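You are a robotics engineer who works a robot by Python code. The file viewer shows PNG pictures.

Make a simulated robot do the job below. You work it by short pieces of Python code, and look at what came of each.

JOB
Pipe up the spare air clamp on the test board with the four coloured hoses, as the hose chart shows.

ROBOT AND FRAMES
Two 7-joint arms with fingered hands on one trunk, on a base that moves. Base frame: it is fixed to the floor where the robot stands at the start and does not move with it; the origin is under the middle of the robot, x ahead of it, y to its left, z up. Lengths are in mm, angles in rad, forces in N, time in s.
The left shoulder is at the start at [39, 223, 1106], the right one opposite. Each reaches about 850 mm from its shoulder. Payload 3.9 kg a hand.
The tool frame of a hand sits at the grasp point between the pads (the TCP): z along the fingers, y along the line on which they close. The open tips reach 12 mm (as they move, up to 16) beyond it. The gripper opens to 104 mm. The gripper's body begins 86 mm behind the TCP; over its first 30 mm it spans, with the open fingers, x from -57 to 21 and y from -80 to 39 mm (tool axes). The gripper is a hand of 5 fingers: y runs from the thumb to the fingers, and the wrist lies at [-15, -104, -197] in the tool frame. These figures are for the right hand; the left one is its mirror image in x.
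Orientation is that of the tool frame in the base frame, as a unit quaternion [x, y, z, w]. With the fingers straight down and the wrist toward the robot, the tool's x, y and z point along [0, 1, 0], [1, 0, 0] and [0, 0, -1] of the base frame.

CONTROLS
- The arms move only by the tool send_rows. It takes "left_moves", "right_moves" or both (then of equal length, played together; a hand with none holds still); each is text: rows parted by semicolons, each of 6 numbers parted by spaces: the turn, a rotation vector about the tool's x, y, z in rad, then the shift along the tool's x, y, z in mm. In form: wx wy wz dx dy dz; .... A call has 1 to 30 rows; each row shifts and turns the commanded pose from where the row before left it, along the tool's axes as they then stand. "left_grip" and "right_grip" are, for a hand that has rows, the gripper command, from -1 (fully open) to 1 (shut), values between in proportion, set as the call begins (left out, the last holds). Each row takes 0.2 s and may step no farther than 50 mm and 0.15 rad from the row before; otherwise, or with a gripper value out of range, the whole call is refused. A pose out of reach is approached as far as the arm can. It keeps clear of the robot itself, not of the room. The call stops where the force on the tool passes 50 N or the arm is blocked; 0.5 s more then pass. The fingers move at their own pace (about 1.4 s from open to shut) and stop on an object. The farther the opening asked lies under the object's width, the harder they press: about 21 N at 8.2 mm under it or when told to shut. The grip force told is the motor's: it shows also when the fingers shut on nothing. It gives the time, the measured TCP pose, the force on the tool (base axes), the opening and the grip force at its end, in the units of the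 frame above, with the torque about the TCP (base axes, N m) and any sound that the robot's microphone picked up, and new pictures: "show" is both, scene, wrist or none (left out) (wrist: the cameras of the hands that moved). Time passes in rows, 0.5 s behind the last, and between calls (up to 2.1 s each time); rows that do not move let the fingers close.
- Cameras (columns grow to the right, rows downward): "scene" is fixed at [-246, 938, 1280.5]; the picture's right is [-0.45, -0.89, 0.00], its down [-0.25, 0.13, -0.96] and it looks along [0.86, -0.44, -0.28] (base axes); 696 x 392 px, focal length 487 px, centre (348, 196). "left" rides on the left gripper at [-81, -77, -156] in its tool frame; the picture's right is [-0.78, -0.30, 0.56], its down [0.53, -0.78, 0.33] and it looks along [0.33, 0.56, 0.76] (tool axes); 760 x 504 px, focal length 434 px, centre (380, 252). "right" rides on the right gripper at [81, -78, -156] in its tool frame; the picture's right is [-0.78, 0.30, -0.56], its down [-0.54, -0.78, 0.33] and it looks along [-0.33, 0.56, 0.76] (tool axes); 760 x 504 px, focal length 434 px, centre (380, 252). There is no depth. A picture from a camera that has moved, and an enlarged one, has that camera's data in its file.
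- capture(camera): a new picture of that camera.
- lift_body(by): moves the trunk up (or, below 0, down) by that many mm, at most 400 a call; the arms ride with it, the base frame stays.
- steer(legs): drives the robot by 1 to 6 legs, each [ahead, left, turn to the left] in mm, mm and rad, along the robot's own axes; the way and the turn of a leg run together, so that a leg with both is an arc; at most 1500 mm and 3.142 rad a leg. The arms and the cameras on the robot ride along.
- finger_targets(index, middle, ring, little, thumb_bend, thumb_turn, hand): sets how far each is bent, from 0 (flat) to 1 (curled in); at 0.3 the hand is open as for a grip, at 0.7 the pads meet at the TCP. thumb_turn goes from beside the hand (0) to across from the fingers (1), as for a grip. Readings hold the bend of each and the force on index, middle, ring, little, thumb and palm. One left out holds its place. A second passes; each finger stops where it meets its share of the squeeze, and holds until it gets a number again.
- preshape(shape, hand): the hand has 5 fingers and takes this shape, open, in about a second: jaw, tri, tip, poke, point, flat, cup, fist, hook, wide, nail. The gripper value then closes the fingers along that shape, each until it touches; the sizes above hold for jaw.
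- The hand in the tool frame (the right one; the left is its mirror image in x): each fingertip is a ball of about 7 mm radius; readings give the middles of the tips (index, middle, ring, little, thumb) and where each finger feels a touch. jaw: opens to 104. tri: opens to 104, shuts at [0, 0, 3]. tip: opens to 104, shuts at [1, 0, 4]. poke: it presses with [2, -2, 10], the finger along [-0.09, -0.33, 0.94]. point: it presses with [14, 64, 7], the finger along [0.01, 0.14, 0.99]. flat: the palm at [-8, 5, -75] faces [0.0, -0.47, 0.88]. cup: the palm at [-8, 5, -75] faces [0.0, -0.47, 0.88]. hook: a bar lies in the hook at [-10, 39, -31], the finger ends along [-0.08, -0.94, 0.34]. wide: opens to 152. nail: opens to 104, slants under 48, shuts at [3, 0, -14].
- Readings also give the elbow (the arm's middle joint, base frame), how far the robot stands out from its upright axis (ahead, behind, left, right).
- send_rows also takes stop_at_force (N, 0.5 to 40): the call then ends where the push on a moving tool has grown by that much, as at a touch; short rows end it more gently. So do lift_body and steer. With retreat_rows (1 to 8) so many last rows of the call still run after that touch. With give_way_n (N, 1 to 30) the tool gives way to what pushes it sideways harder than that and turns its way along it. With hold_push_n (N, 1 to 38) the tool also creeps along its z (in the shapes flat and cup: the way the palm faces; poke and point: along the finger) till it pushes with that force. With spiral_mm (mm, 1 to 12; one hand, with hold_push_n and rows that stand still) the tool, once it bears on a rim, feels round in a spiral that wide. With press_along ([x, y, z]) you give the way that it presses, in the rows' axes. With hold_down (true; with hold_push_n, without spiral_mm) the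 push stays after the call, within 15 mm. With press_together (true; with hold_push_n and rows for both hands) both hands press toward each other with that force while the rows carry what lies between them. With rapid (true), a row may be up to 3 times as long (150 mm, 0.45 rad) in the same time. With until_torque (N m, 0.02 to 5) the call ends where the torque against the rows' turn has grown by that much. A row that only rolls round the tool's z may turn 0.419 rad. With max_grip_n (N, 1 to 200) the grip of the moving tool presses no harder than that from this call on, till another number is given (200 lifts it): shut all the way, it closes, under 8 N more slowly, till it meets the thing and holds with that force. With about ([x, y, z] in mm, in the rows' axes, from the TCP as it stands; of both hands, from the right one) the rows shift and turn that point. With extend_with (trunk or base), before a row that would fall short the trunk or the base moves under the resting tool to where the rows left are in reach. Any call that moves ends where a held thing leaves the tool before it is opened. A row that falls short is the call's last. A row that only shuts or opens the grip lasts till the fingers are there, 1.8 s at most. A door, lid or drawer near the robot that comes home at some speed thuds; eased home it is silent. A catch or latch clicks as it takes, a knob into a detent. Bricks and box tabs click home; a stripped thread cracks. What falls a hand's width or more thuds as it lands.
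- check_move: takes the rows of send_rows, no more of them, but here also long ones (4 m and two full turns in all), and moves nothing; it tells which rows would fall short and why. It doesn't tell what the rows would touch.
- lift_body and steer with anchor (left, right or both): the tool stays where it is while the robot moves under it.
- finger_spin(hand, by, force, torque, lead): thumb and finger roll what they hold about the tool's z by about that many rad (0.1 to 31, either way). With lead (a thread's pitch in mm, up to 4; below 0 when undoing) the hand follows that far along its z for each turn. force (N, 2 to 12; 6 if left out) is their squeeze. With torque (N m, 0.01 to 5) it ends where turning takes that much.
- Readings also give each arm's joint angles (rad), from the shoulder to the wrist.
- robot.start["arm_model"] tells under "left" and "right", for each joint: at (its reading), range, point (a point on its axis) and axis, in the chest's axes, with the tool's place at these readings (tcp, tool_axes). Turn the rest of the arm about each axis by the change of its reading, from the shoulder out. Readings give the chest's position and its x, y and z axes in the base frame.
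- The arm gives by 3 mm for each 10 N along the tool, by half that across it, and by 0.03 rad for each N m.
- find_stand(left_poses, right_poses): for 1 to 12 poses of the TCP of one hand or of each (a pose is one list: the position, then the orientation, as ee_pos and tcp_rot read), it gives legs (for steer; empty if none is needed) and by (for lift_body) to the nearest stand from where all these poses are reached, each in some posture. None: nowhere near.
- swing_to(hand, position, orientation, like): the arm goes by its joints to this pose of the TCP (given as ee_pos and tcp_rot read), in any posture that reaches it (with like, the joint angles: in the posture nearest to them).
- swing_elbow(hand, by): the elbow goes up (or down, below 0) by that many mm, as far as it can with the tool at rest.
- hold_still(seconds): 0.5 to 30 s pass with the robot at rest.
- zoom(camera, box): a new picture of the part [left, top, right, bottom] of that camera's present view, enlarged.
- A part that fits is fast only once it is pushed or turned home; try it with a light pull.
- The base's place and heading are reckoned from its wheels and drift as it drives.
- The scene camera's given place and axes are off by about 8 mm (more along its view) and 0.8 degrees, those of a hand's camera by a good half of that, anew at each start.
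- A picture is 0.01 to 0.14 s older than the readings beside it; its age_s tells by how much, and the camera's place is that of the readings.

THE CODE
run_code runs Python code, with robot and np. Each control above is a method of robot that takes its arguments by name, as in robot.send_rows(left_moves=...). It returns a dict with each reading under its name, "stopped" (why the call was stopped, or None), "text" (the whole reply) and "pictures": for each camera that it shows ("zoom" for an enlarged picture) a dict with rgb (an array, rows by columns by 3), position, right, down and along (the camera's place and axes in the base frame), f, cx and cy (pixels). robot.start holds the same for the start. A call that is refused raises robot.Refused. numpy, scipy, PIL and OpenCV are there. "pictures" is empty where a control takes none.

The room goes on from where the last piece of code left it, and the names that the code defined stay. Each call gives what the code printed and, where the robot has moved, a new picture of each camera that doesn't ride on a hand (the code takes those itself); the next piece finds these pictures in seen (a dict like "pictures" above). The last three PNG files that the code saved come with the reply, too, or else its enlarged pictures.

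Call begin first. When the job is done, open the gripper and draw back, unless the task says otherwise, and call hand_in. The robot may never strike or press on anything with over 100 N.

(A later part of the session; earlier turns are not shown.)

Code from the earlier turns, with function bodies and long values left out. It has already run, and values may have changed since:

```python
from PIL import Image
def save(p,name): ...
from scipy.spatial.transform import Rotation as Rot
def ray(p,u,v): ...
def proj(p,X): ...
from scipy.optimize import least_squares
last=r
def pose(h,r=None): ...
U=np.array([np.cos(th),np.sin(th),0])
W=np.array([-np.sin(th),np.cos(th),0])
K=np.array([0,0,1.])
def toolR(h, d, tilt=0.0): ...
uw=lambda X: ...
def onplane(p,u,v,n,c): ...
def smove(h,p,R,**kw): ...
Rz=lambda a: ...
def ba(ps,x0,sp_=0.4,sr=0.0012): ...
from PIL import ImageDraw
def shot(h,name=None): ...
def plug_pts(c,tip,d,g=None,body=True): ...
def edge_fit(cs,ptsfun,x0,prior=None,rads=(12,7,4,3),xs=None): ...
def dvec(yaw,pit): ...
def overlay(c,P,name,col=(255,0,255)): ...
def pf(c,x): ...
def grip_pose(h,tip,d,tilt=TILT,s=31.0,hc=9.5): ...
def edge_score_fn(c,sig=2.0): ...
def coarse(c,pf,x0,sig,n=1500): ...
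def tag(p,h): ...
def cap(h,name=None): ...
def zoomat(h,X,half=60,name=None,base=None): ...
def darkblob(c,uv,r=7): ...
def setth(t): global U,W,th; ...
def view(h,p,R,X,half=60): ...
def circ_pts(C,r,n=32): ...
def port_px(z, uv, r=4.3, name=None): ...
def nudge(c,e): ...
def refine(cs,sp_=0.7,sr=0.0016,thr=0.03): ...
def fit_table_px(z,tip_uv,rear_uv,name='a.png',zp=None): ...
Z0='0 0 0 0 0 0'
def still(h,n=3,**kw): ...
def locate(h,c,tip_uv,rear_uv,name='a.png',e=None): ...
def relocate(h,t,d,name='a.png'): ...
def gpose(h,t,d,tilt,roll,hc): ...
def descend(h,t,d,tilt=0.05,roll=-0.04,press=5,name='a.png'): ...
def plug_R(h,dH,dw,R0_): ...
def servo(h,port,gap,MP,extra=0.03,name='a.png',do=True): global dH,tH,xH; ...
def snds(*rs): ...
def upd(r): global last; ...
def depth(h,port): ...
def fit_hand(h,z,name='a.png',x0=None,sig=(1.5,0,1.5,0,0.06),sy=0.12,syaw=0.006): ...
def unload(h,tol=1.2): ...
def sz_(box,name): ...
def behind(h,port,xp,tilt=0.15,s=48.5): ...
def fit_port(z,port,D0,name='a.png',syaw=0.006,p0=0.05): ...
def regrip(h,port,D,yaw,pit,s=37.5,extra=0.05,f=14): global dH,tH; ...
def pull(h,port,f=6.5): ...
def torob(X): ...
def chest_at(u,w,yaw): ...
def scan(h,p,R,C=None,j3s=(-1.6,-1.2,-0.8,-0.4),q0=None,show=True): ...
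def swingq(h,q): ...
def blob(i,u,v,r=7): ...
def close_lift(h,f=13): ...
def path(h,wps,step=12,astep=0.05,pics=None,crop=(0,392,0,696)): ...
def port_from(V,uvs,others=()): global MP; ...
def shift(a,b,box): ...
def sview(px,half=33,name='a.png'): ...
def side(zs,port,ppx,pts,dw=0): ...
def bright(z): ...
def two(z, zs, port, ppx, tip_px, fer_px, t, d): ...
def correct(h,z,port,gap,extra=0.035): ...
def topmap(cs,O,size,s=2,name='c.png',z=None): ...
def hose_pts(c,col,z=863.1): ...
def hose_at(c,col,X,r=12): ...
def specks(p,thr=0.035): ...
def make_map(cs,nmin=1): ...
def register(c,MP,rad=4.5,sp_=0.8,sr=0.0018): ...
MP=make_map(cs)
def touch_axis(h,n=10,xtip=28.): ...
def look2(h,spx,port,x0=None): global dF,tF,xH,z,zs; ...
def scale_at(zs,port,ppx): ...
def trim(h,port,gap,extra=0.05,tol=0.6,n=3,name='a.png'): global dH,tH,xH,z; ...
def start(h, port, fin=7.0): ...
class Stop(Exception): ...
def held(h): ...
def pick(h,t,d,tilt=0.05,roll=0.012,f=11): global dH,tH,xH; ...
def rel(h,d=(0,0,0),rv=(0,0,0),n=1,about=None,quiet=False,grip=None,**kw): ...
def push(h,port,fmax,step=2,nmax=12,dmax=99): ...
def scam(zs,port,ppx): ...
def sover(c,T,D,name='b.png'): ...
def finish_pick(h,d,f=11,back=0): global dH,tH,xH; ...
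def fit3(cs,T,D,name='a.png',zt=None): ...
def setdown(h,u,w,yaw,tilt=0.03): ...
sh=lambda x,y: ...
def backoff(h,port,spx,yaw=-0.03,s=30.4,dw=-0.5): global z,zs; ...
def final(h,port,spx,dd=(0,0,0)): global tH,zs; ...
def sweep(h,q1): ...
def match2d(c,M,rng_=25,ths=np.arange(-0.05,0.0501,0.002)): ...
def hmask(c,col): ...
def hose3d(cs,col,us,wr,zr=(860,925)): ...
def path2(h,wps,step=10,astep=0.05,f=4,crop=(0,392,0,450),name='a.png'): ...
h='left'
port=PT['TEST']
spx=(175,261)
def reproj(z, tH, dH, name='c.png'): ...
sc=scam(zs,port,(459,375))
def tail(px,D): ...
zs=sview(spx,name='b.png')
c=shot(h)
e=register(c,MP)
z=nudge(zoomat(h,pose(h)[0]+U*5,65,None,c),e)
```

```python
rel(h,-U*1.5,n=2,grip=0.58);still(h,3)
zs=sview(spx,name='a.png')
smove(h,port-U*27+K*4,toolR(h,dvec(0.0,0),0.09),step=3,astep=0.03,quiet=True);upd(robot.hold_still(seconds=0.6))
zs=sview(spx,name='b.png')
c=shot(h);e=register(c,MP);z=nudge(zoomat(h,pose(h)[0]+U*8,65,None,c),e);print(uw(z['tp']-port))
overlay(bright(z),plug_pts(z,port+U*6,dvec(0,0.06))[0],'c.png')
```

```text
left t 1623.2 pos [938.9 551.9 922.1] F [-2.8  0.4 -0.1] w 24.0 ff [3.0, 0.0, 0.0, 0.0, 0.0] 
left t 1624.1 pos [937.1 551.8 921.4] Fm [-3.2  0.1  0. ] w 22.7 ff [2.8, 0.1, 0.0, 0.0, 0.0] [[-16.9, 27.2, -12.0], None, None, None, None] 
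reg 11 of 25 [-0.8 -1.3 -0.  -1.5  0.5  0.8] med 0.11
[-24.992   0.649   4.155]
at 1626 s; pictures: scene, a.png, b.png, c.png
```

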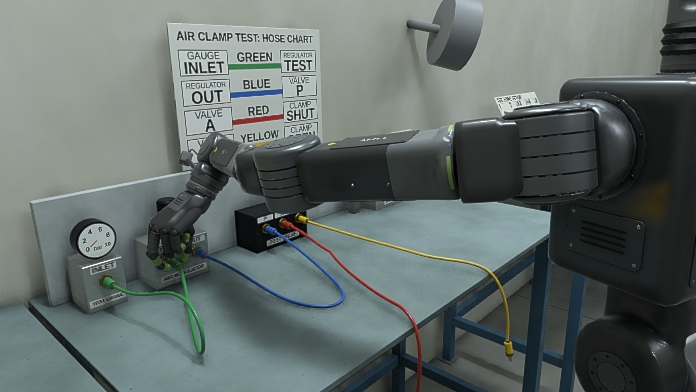

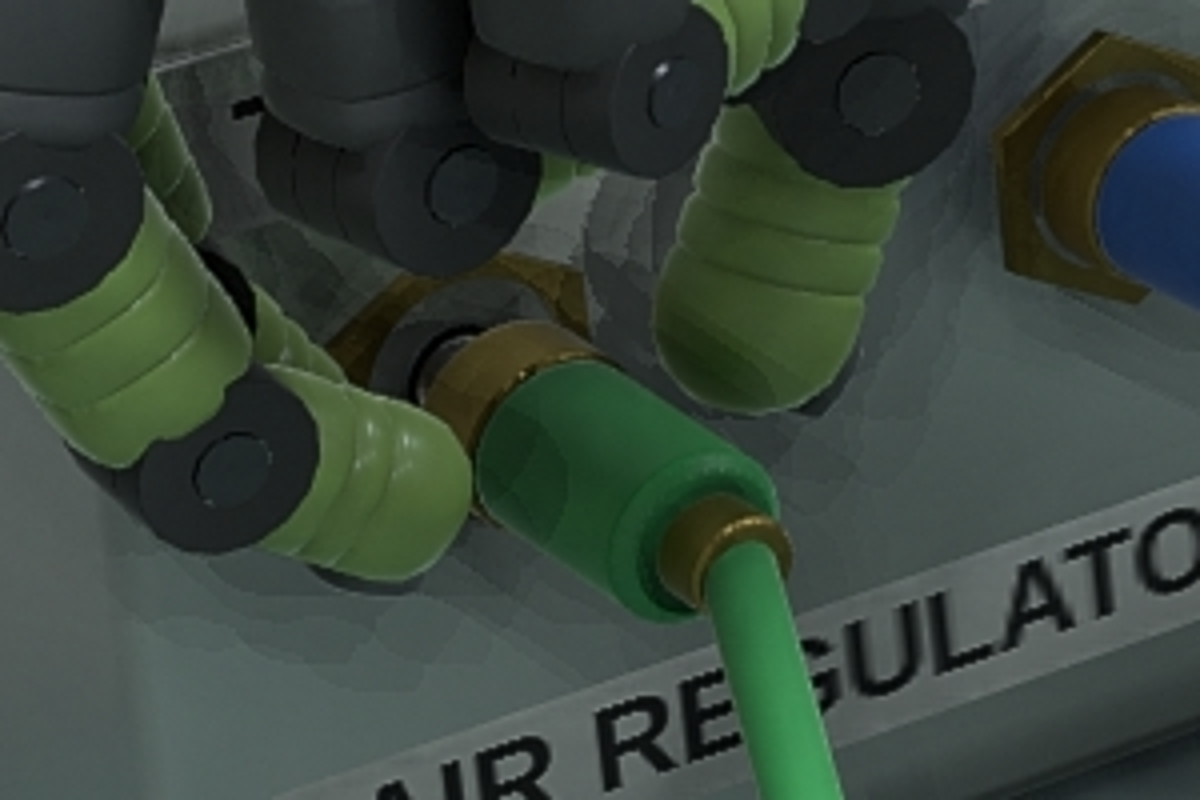

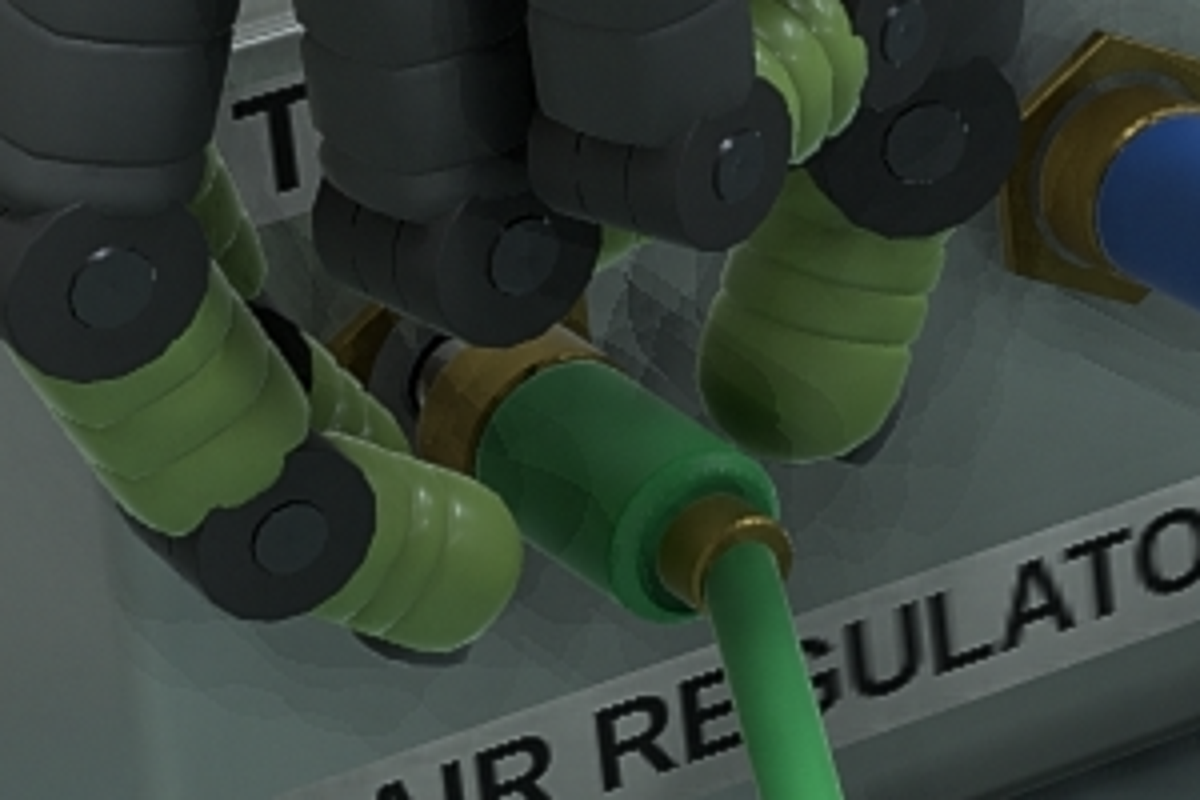

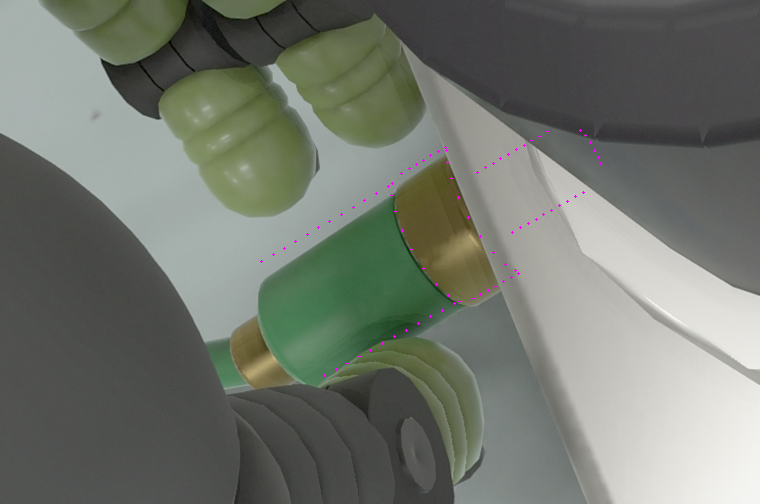

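```python
sc=scam(zs,port,(459,375))
def fit_inport(z,sc,fer_px,D0,name='c.png'):
    TD=lambda x:(port+dvec(x[1],x[2])*(x[0]-1)+U*1+W*x[3]+K*x[4],dvec(x[1],x[2]))
    pf=lambda c,x: plug_pts(c,*TD(x))
    def pri(x):
        T,D=TD(x);return list((np.array(proj(sc,T-D*47.8))-fer_px)/3)+[x[3]/0.3,x[4]/0.3]
    x0=least_squares(lambda x:pri(x)+[(x[0]-D0)/0.2],[D0,0,0.05,0,0]).x
    x,m=edge_fit([bright(z)],pf,x0,prior=pri,rads=(8,5,4,3),xs=[1,.03,.03,1,1]);overlay(bright(z),pf(z,x)[0],name);print('D,yaw,pit',x,'start',x0);return TD(x)
T,D=fit_inport(z,sc,np.array([749,565]),6);sover(sc,T,D,'b.png')
```

```text
D,yaw,pit [ 5.92   0.032  0.1   -0.185 -0.328] start [ 6.     0.051  0.116 -0.    -0.   ]
ferrule px [734. 559.] tip px [423. 354.]
at 1626 s; pictures: c.png, b.png
```

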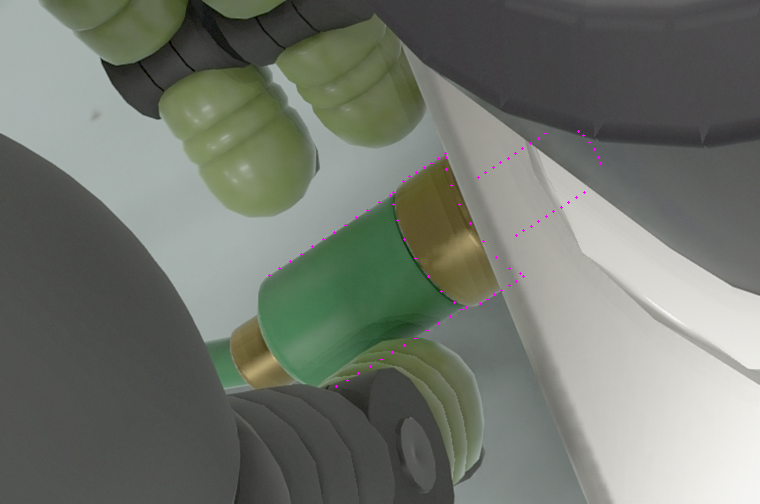

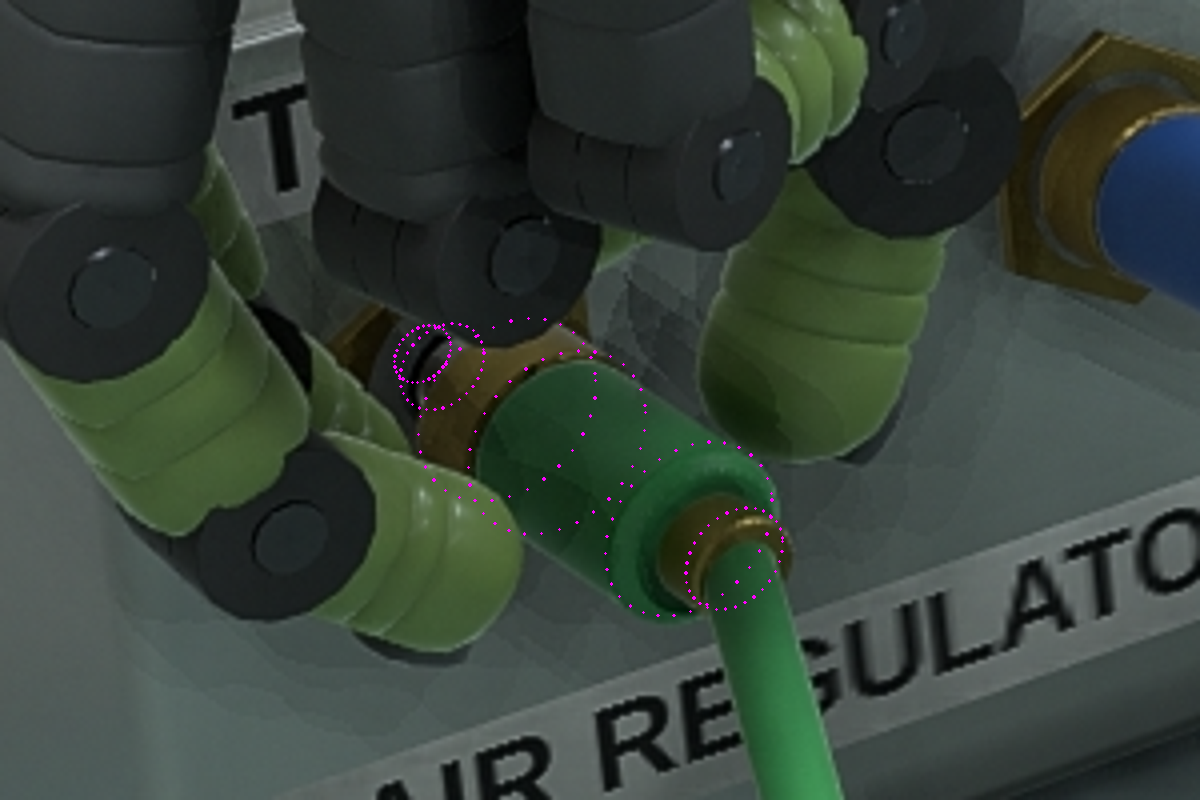

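```python
Rg=toolR(h,dvec(0.035+0.02,0.105),0.06);pg=T-D*37.9-Rg@np.array([0,-0.6,3.0])
rel(h,pg-z['tp'],Rot.from_matrix(Rg@z['tR'].T).as_rotvec(),n=5,stop_at_force=3);upd(robot.hold_still(seconds=0.6))
c=shot(h);e=register(c,MP);z=nudge(zoomat(h,pose(h)[0]+U*8,65,None,c),e);dd=pg-z['tp'];print(uw(dd))
if np.linalg.norm(dd)>0.6: rel(h,dd*0.8,n=2,quiet=True)
save(bright(z),'c.png')
still(h,6,grip=1,max_grip_n=12);print(last['left_fingertips'])
zs=sview(spx,name='a.png')
rv=Rot.from_matrix(plug_R(h,D,dvec(-0.006,0.025),np.eye(3))).as_rotvec()
rel(h,(0,0,0),rv,n=5,about=Rg.T@(port+U*2-pg));still(h,3)
zs=sview(spx,name='b.png')
```

```text
left t 1627.4 pos [922.4 551.2 914.7] F [-0.4 -0.2  0.6] w 21.9 ff [0.0, 0.1, 0.0, 0.1, 0.0] 
reg 15 of 40 [ 1.8 -0.3  0.4 -0.4 -0.2  0.5] med 0.12
[ 0.338  0.099 -0.151]
left t 1630.0 pos [922.1 551.4 914.8] Fm [-0.1  0.1  0.2] w 7.9 ff [4.5, 3.9, 0.0, 0.1, 8.0] [[-8.8, 6.0, 3.9], [7.0, 5.8, 3.5], None, None, [-0.8, -7.9, 2.3]] 
[[-9.8, 11.5, 3.6], [7.7, 9.4, 4.2], [24.8, -6.4, -64.3], [36.8, -5.8, -70.0], [-0.3, -12.9, 3.8]]
left t 1631.5 pos [922.3 553.8 917.4] F [-0.7  0.9 -0.2] w 7.7 ff [4.4, 3.8, 0.1, 0.0, 8.0] 
left t 1632.2 pos [922.3 553.9 917.5] Fm [-0.6  0.1 -0.2] w 7.7 ff [4.5, 3.8, 0.1, 0.0, 8.1] [[-9.8, 5.7, 3.7], [6.9, 5.1, 3.6], None, None, [-1.3, -8.4, 2.2]]
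at 1632 s; pictures: scene, c.png, a.png, b.png
```

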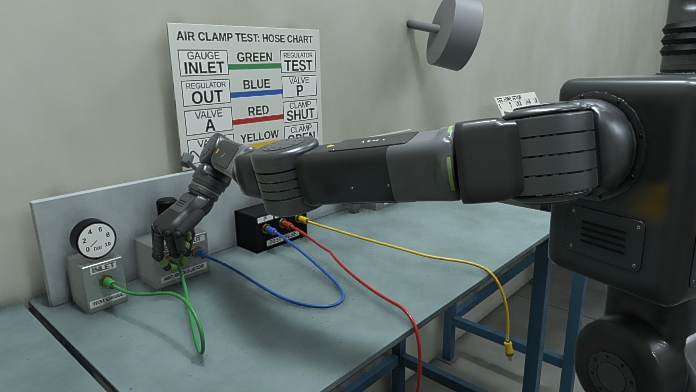

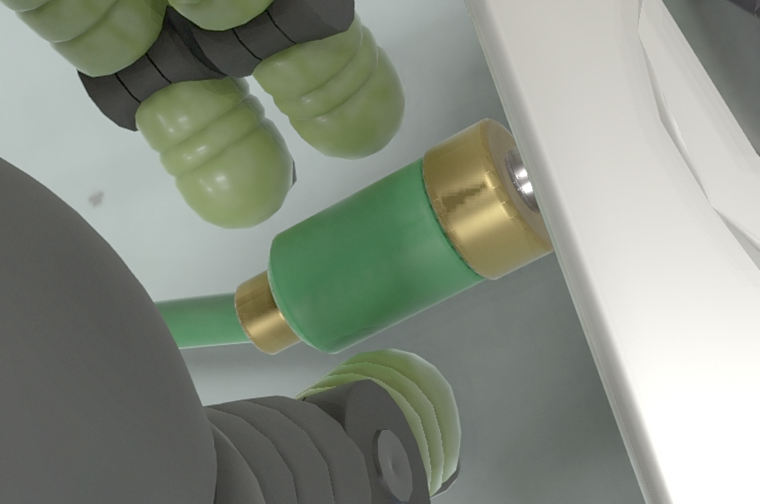

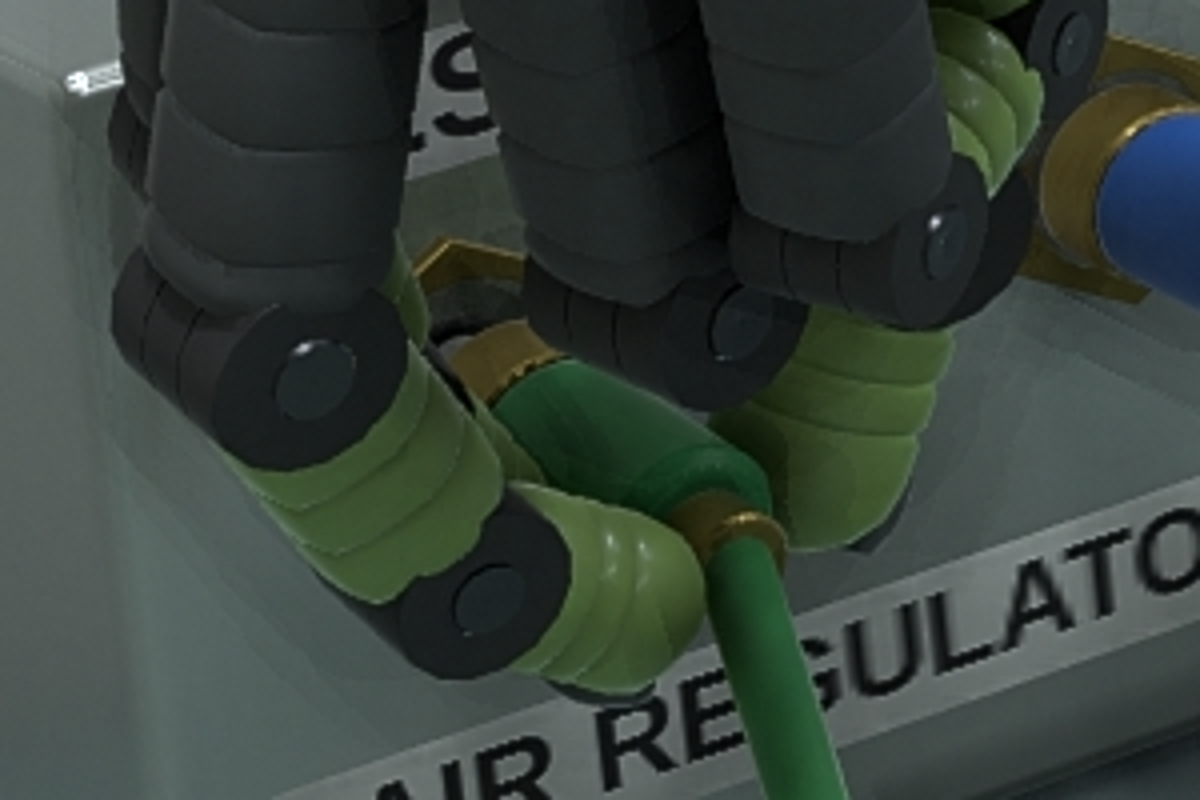

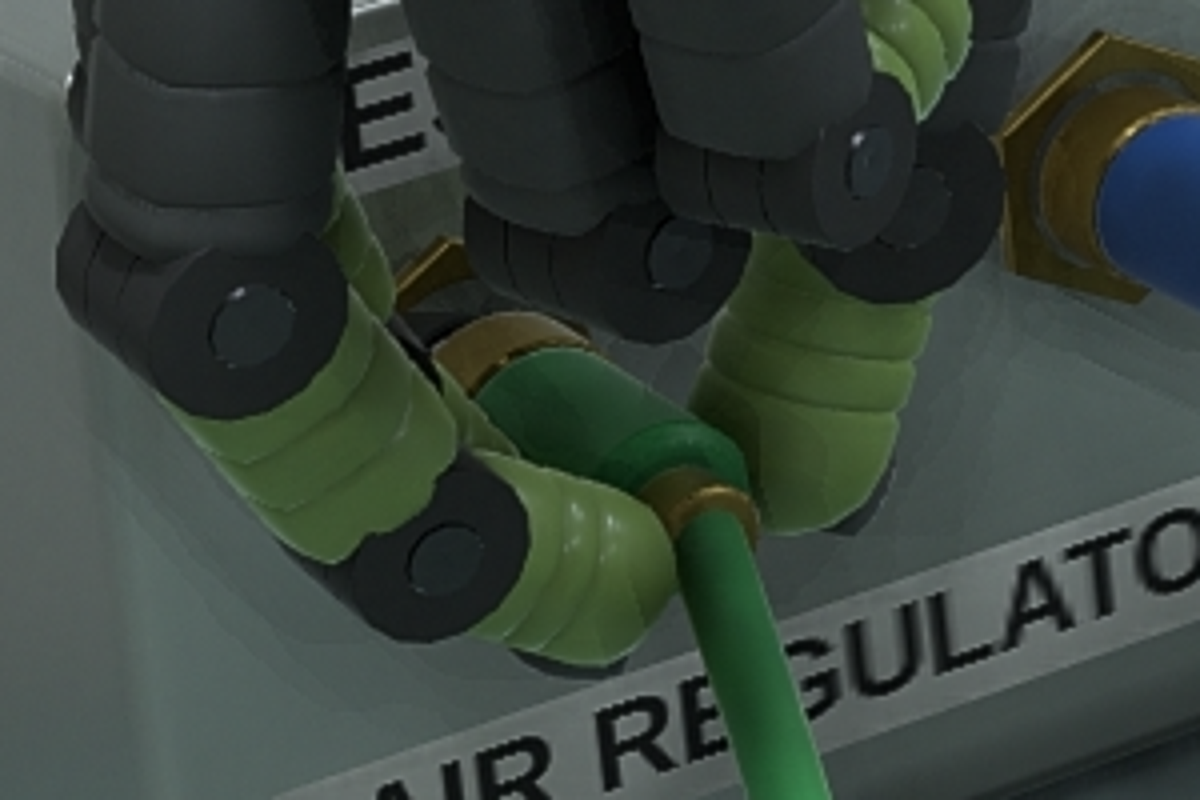

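```python
still(h,4,grip=1,max_grip_n=200);print(last['left_fingertips'])
p,R=pose(h);tH=R.T@(port+U*5.7-p)
ok=push(h,port,23,step=2,nmax=12,dmax=17)
print(ok,last.get('left_touch'),uw(pose(h)[0]-port));zs=sview(spx,name='a.png')
```

```text
left t 1633.9 pos [922.4 553.8 917.6] Fm [0.8 0.1 0.2] w 6.7 ff [8.9, 6.5, 0.1, 0.0, 16.0] [[-8.6, 5.4, 3.7], [8.0, 4.9, 3.6], None, None, [-0.1, -8.2, 2.8]] 
[[-9.8, 11.5, 3.6], [9.3, 8.8, 4.0], [25.6, -4.4, -64.9], [36.8, -5.8, -70.0], [-0.3, -12.9, 3.8]]
  depth 6.2 F [-0.2  0.3  0.3] ff [7.9, 6.4, 0.1, 0.0, 14.6, 0.0] T [ 0.    0.   -0.01] [] 
  depth 6.8 F [-6.   1.5 -0.1] ff [11.6, 11.8, 0.1, 0.1, 21.6, 0.0] T [-0.03  0.02  0.06] [] 
  depth 7.0 F [-8.7  0.8 -0.9] ff [11.0, 12.5, 0.1, 0.0, 21.8, 0.0] T [-0.01  0.04  0.05] [] 
  depth 6.2 F [-11.5   0.5  -0.4] ff [10.8, 14.1, 0.1, 0.0, 22.3, 0.1] T [-0.03  0.06  0.07] [] 
  depth 9.2 F [-16.1   1.5  -0.3] ff [10.6, 16.2, 0.1, 0.1, 22.6, 0.1] T [-0.    0.04  0.08] [] 
  depth 9.1 F [-19.8   0.8  -0.2] ff [10.3, 18.0, 0.0, 0.0, 23.1, 0.0] T [-0.    0.09  0.12] [] 
  depth 9.7 F [-22.8   1.3  -0.4] ff [10.2, 20.0, 0.1, 0.0, 23.2, 0.1] T [-0.01  0.1   0.14] [] 
  depth 10.5 F [-25.1   0.9  -0.1] ff [9.8, 22.3, 0.0, 0.0, 23.2, 0.0] T [-0.04  0.09  0.12] [] 
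False [[-9.8, 6.1, 4.5], [6.8, 7.8, 3.8], None, None, [3.7, -8.5, 3.6]] [-28.254   4.66    2.   ]
at 1644 s; pictures: scene, a.png
```

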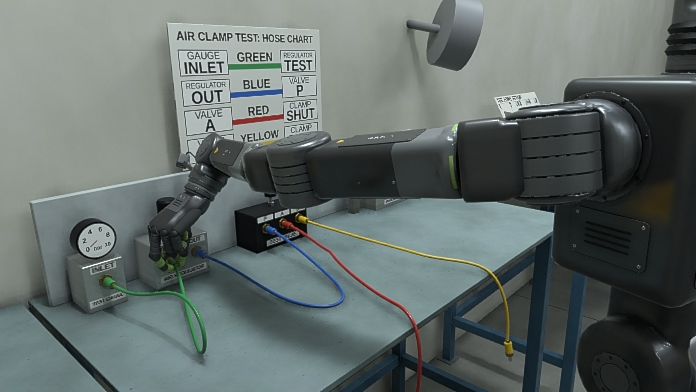

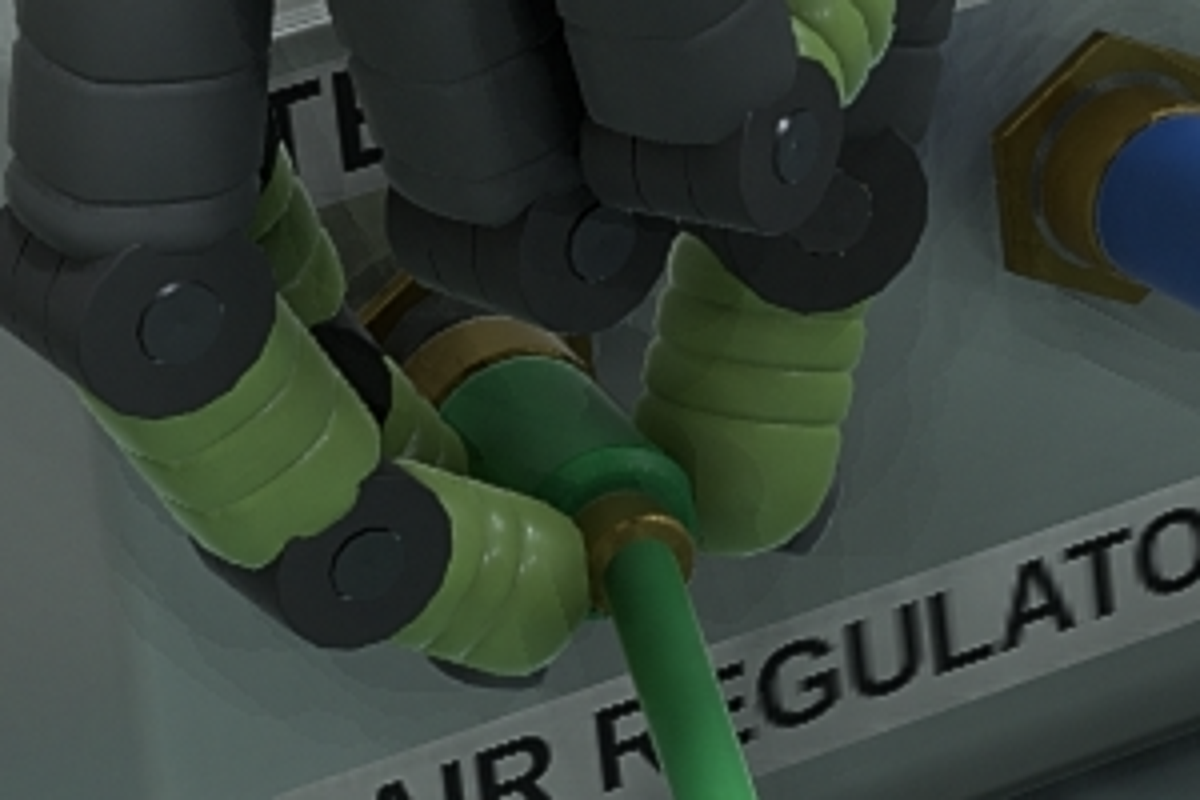

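```python
rel(h,-U*7-W*1.5,n=4);still(h,2)
def ferr(zs,guess,D,col='green'):
    # fit the plug in the side view with its nose held in the bore
    sc=scam(zs,port,PPX);return sc
PPX=(459,375)
zs=sview(spx,name='b.png')
c=shot(h);e=register(c,MP);z=nudge(zoomat(h,pose(h)[0]+U*8,65,None,c),e);print(uw(z['tp']-port));save(bright(z),'a.png')
```

```text
left t 1644.5 pos [926.3 555.7 915.7] F [-12.7   3.9   1.5] w 4.1 ff [12.1, 17.5, 0.0, 0.0, 21.2] 
left t 1645.0 pos [926.2 555.8 915.7] Fm [-12.2   4.1   0.9] w 4.1 ff [12.2, 17.2, 0.0, 0.0, 21.2] [[-9.1, 5.0, 4.5], [5.8, 7.5, 3.7], None, None, [2.8, -8.3, 3.7]] 
reg 10 of 26 [ 0.3 -0.1 -0.4  0.  -0.3  1.2] med 0.06
[-29.076   4.143   1.73 ]
at 1645 s; pictures: scene, b.png, a.png
```

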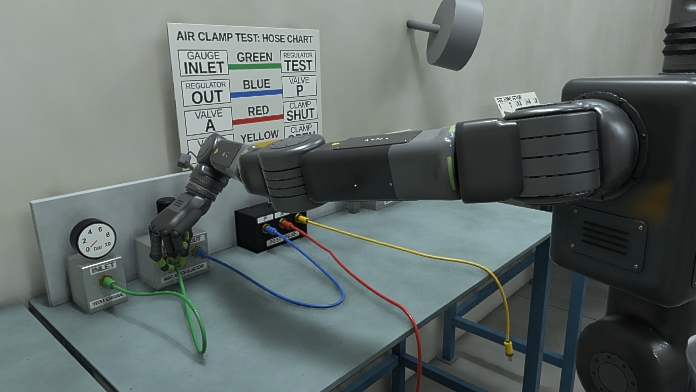

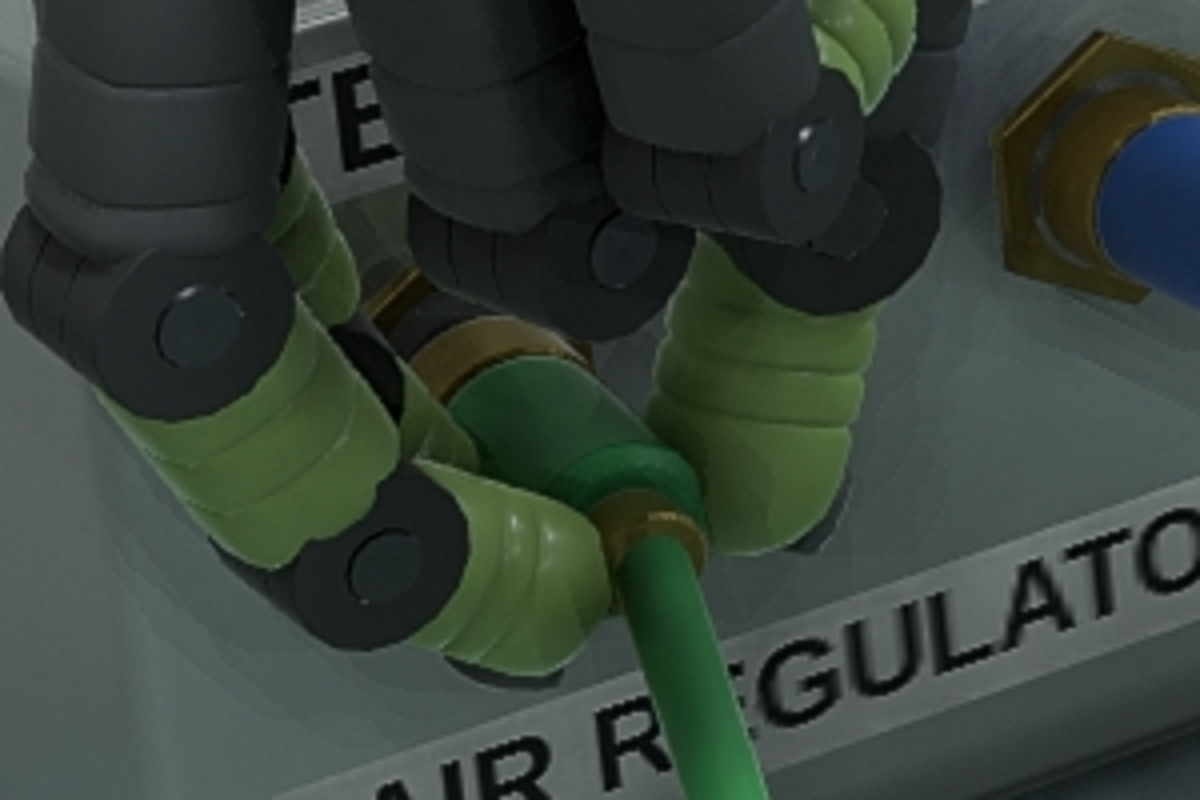

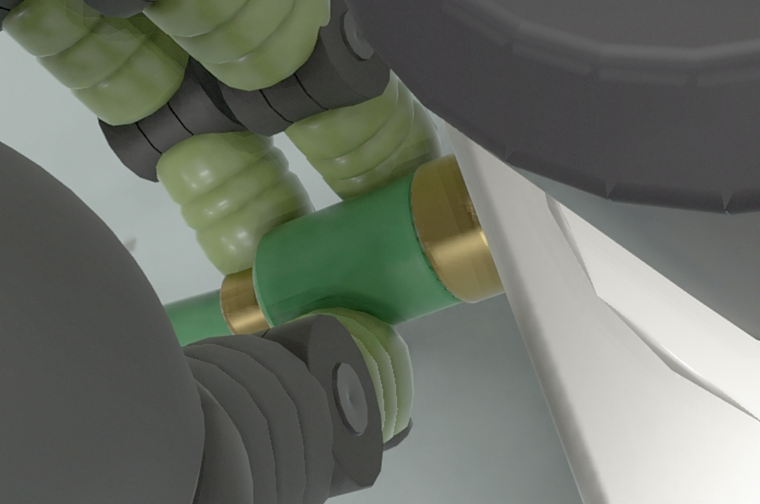

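```python
rel(h,-U*5-W*1.5+K*1.0,n=4);still(h,2)
rel(h,-W*1.5+K*1.2,n=3);still(h,2)
zs=sview(spx,name='b.png');sc=scam(zs,port,PPX)
c=shot(h);e=register(c,MP);z=nudge(zoomat(h,pose(h)[0]+U*8,65,None,c),e);print(uw(z['tp']-port));overlay(bright(z),plug_pts(z,port+U*6.5,dvec(0,0.0))[0],'a.png')
```

```text
left t 1646.2 pos [925.5 555.  918.9] F [-2.4  3.9 -0.9] w 4.1 ff [12.4, 13.5, 0.0, 0.1, 20.0] 
left t 1646.7 pos [925.5 554.9 918.9] Fm [-2.2  3.4 -0.4] w 4.1 ff [12.2, 13.1, 0.0, 0.0, 20.1] [[-9.7, 5.8, 3.7], [5.8, 6.3, 3.8], None, None, [1.1, -7.1, 2.6]] 
left t 1647.5 pos [925.  553.7 917.2] F [-2.5  3.2 -2.5] w 4.1 ff [12.7, 13.1, 0.0, 0.0, 19.8] 
left t 1648.0 pos [924.9 553.4 917.6] Fm [-3.   3.6 -1.5] w 4.1 ff [12.6, 13.2, 0.1, 0.0, 19.7] [[-9.8, 6.3, 5.4], [6.1, 5.5, 4.4], None, None, [0.9, -7.4, 3.0]] 
reg 12 of 32 [ 0.2  0.3 -0.2  0.3  0.4 -0.3] med 0.09
[-31.096   1.052   3.273]
at 1648 s; pictures: scene, b.png, a.png
```

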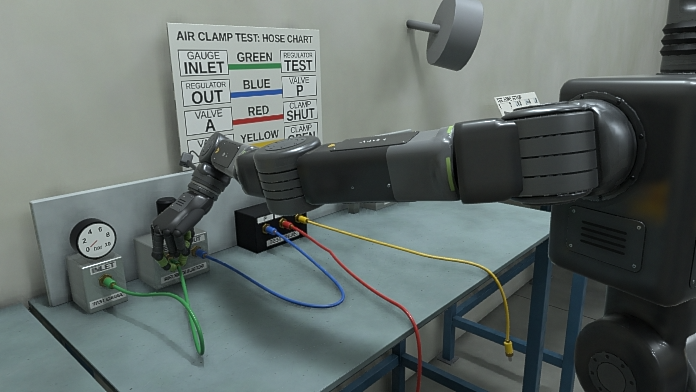

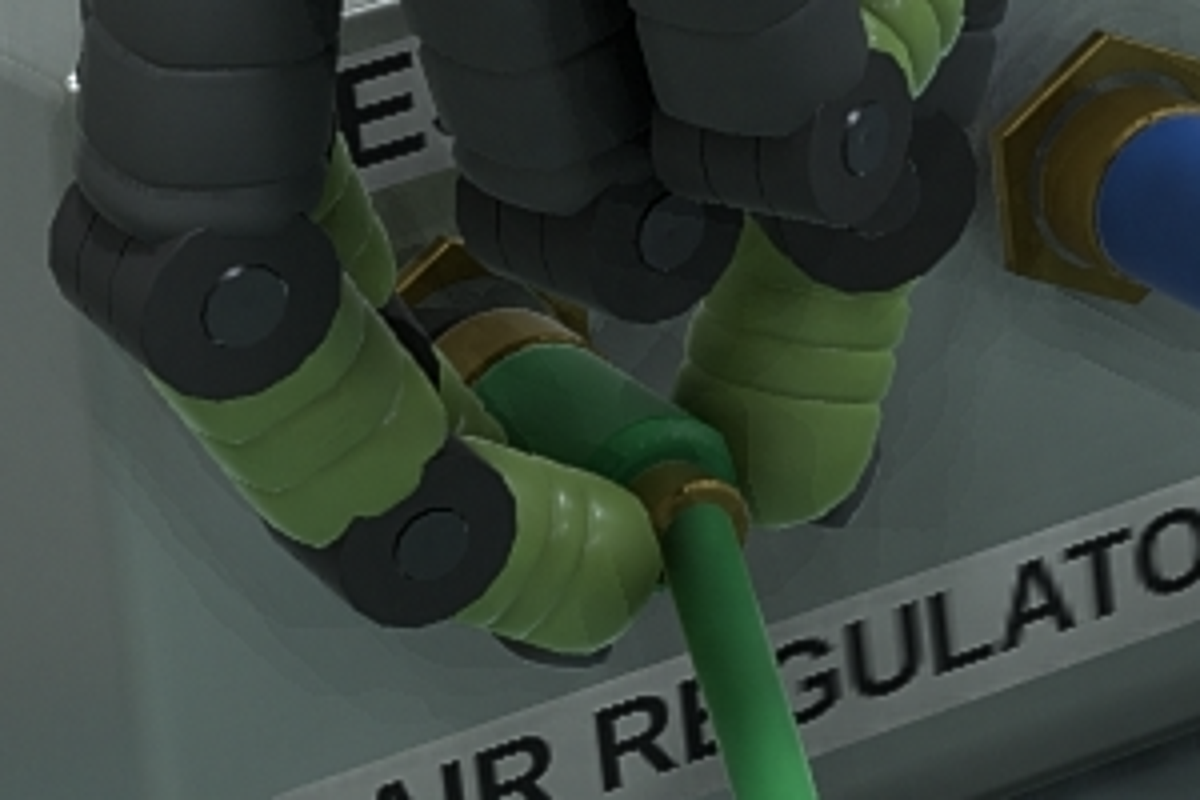

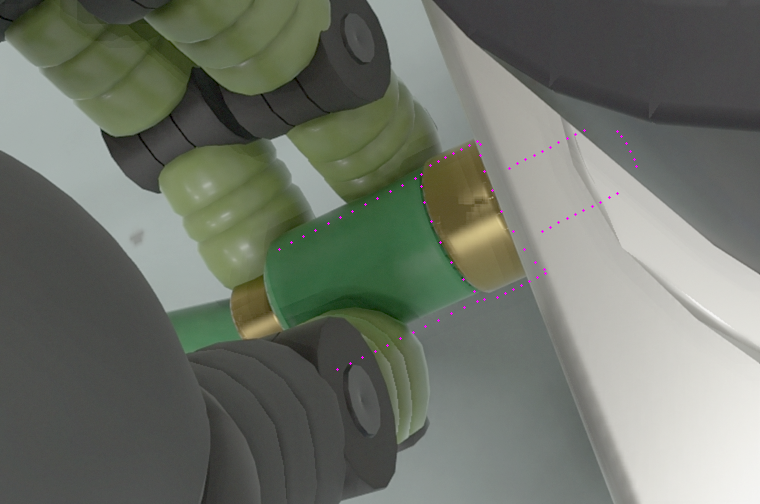

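```python
def relax(h,n=3,k=0.018):
    for i in range(n):
        F=uw(np.array(last[h+'_mean force']))
        if abs(F[1])<0.7 and abs(F[2]+0.3)<0.7: break
        rv=K*np.clip(F[1]*k,-0.06,0.06)-W*np.clip((F[2]+0.3)*k,-0.04,0.04)
        rel(h,(0,0,0),rv,n=3,quiet=True,about=np.array([0,-1,3.5]));still(h,2)
rel(h,-W*0.6,n=1,quiet=True);relax(h)
print(uw(pose(h)[1][:,0]))
zs=sview(spx,name='b.png')
```

```text
Traceback (most recent call last):
  File "code236", line 7, in <module>
    rel(h,-W*0.6,n=1,quiet=True);relax(h)
                                 ~~~~~^^^
  File "code236", line 3, in relax
    F=uw(np.array(last[h+'_mean force']))
                  ~~~~^^^^^^^^^^^^^^^^^
KeyError: 'left_mean force'
at 1648 s; pictures: scene
```

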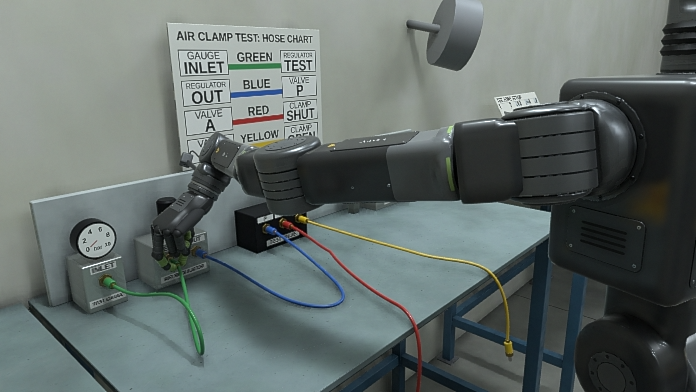

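```python
still(h,3);relax(h)
print(uw(pose(h)[1][:,0]))
zs=sview(spx,name='b.png')
```

```text
left t 1649.0 pos [924.9 553.4 917.6] Fm [-2.8  3.5 -0.9] w 4.1 ff [12.6, 13.3, 0.0, 0.0, 19.7] [[-10.5, 6.4, 5.1], [6.4, 5.8, 4.3], None, None, [1.0, -7.3, 3.3]] 
left t 1650.6 pos [923.2 552.3 918.4] Fm [-3.   2.4 -0.5] w 4.1 ff [12.0, 12.9, 0.1, 0.0, 20.0] [[-10.2, 5.4, 5.2], [5.8, 6.2, 4.0], None, None, [0.5, -7.7, 3.3]] 
left t 1652.0 pos [924.1 551.1 918.4] Fm [-2.3  1.7 -0.7] w 4.1 ff [11.0, 12.7, 0.0, 0.0, 20.2] [[-9.3, 6.4, 3.9], [6.1, 6.3, 4.6], None, None, [1.6, -6.7, 3.1]] 
left t 1653.4 pos [924.6 549.9 918.4] Fm [-3.5  1.4 -0.6] w 4.1 ff [10.6, 13.4, 0.0, 0.0, 20.4] [[-9.8, 5.5, 4.5], [6.0, 5.7, 3.8], None, None, [0.5, -7.0, 2.6]] 
[-0.985 -0.158 -0.065]
at 1653 s; pictures: scene, b.png
```

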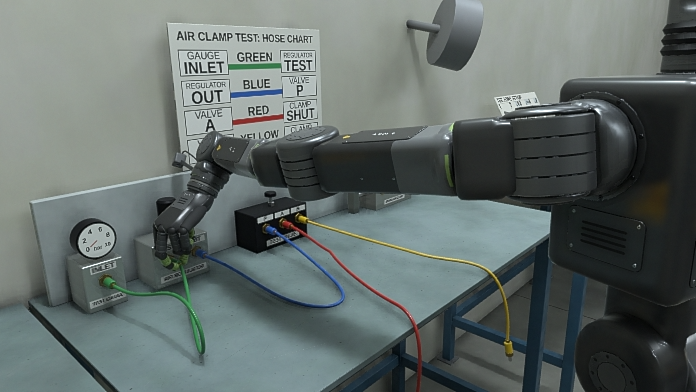

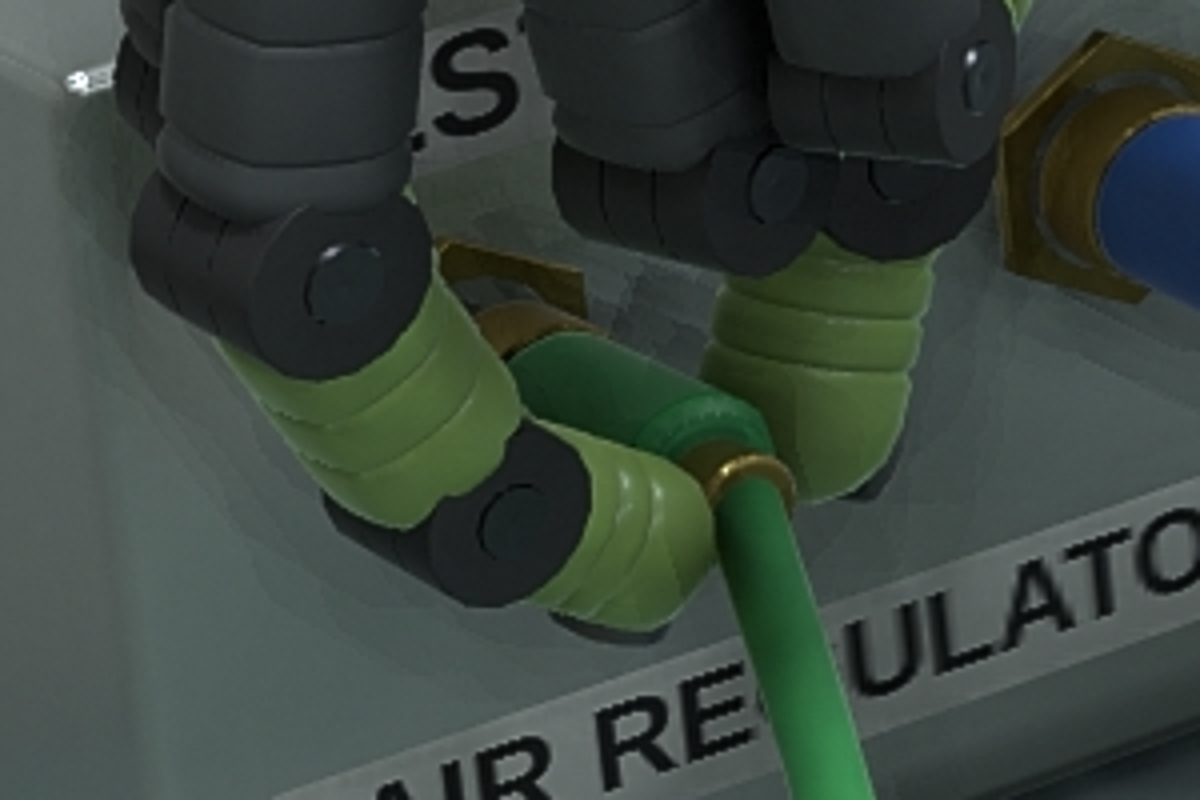

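```python
def spush(h,port,spx,n,step=2,dw=-0.3,dz=0.0,fmax=23,name='a.png',box=(380,260,900,660)):
    ims=[];ok=False
    for i in range(n):
        r=rel(h,U*step+W*dw+K*dz,n=2,quiet=True);r2=upd(robot.send_rows(**{h+'_moves':Z0+';'+Z0}));F=uw(np.array(last[h+'_mean force']))
        zs=sview(spx,name=None);im=Image.fromarray(zs['rgb'][96:296,198:498]).resize((1200,800),Image.BICUBIC);dr=ImageDraw.Draw(im);sc=scam(zs,port,PPX)
        for D in (6.5,8.5,13):
            x,y=proj(sc,port+U*(D-47.8));dr.ellipse([x-3,y-3,x+3,y+3],fill=(255,0,255))
        ims.append(np.array(im.crop(box)));print('  ',uw(pose(h)[0]-port).round(1),'F',F.round(1),snds(r,r2),r['stopped'] or '')
        if snds(r,r2): ok=True;break
        if -F[0]>fmax or r['stopped']:break
    while len(ims)%3: ims.append(ims[0]*0)
    Image.fromarray(np.vstack([np.hstack(ims[i:i+3]) for i in range(0,len(ims),3)])).save(name);return ok
rel(h,W*1.5,n=2,quiet=True)
ok=spush(h,port,spx,3,dw=-0.2)
```

```text
[-30.6  -1.5   3.4] F [-5.9  0.7 -0.7] [] 
   [-28.2   1.2   3.5] F [-10.3   1.8  -1.3] [] 
   [-28.2   0.4   3.9] F [-11.4   2.5  -1.2] []
at 1658 s; pictures: scene, a.png
```

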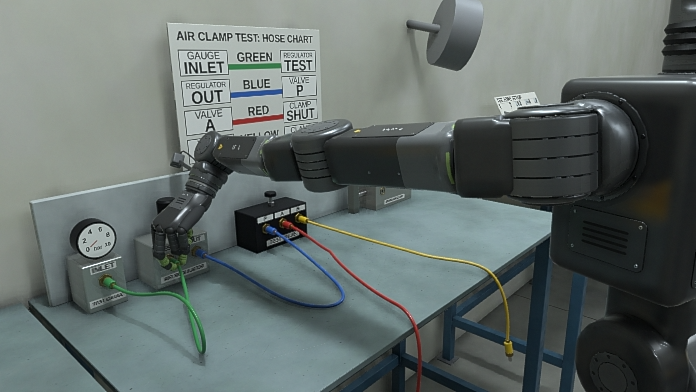

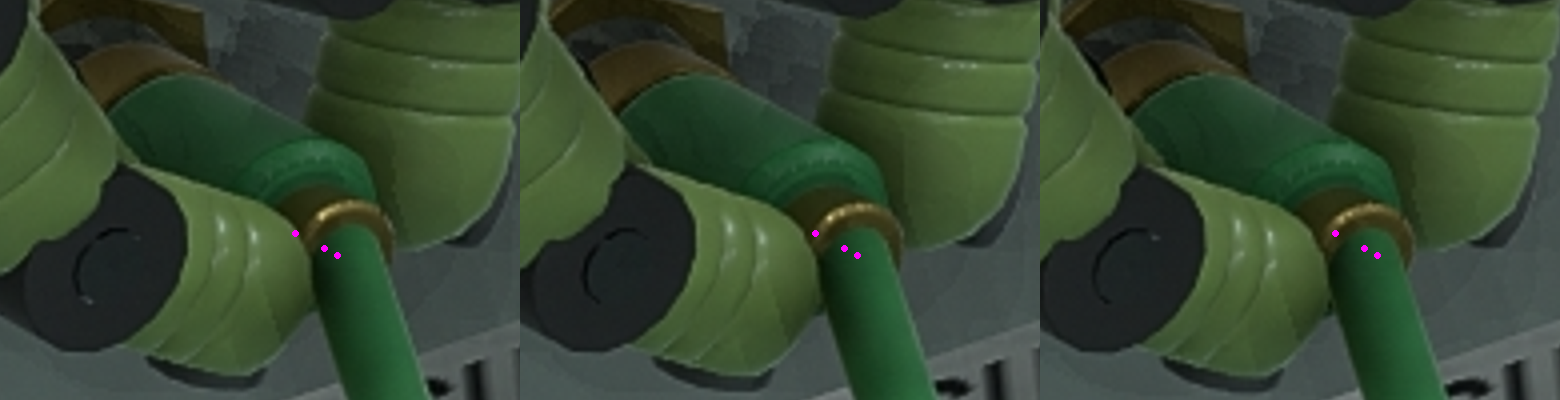

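```python
ok=spush(h,port,spx,6,dw=-0.5,fmax=24)
```

```text
[-28.8  -1.6   4.4] F [-11.2   2.1  -1.3] [] 
  NEW left hand out of reach, approached as far as the arm can row 1 (row 1: the arm is stretched; short by 4.0 mm and 0.0 rad)
   [-28.8  -1.6   4.3] F [-10.2   2.5  -0.9] [] 
   [-28.7  -1.6   4.7] F [-10.9   2.5  -1.8] [] 
  NEW left hand out of reach, approached as far as the arm can row 2 (row 2: the arm is stretched; short by 3.0 mm and 0.0 rad)
   [-28.7  -1.6   4.7] F [-10.9   2.8  -1.6] [] 
   [-28.1  -0.4   3.9] F [-11.    3.4  -1.8] [] 
  NEW left hand out of reach, approached as far as the arm can row 1 (row 1: the arm is stretched; short by 3.0 mm and 0.0 rad)
   [-28.2  -0.5   3.9] F [-11.1   2.8  -1.8] []
at 1665 s; pictures: scene, a.png
```

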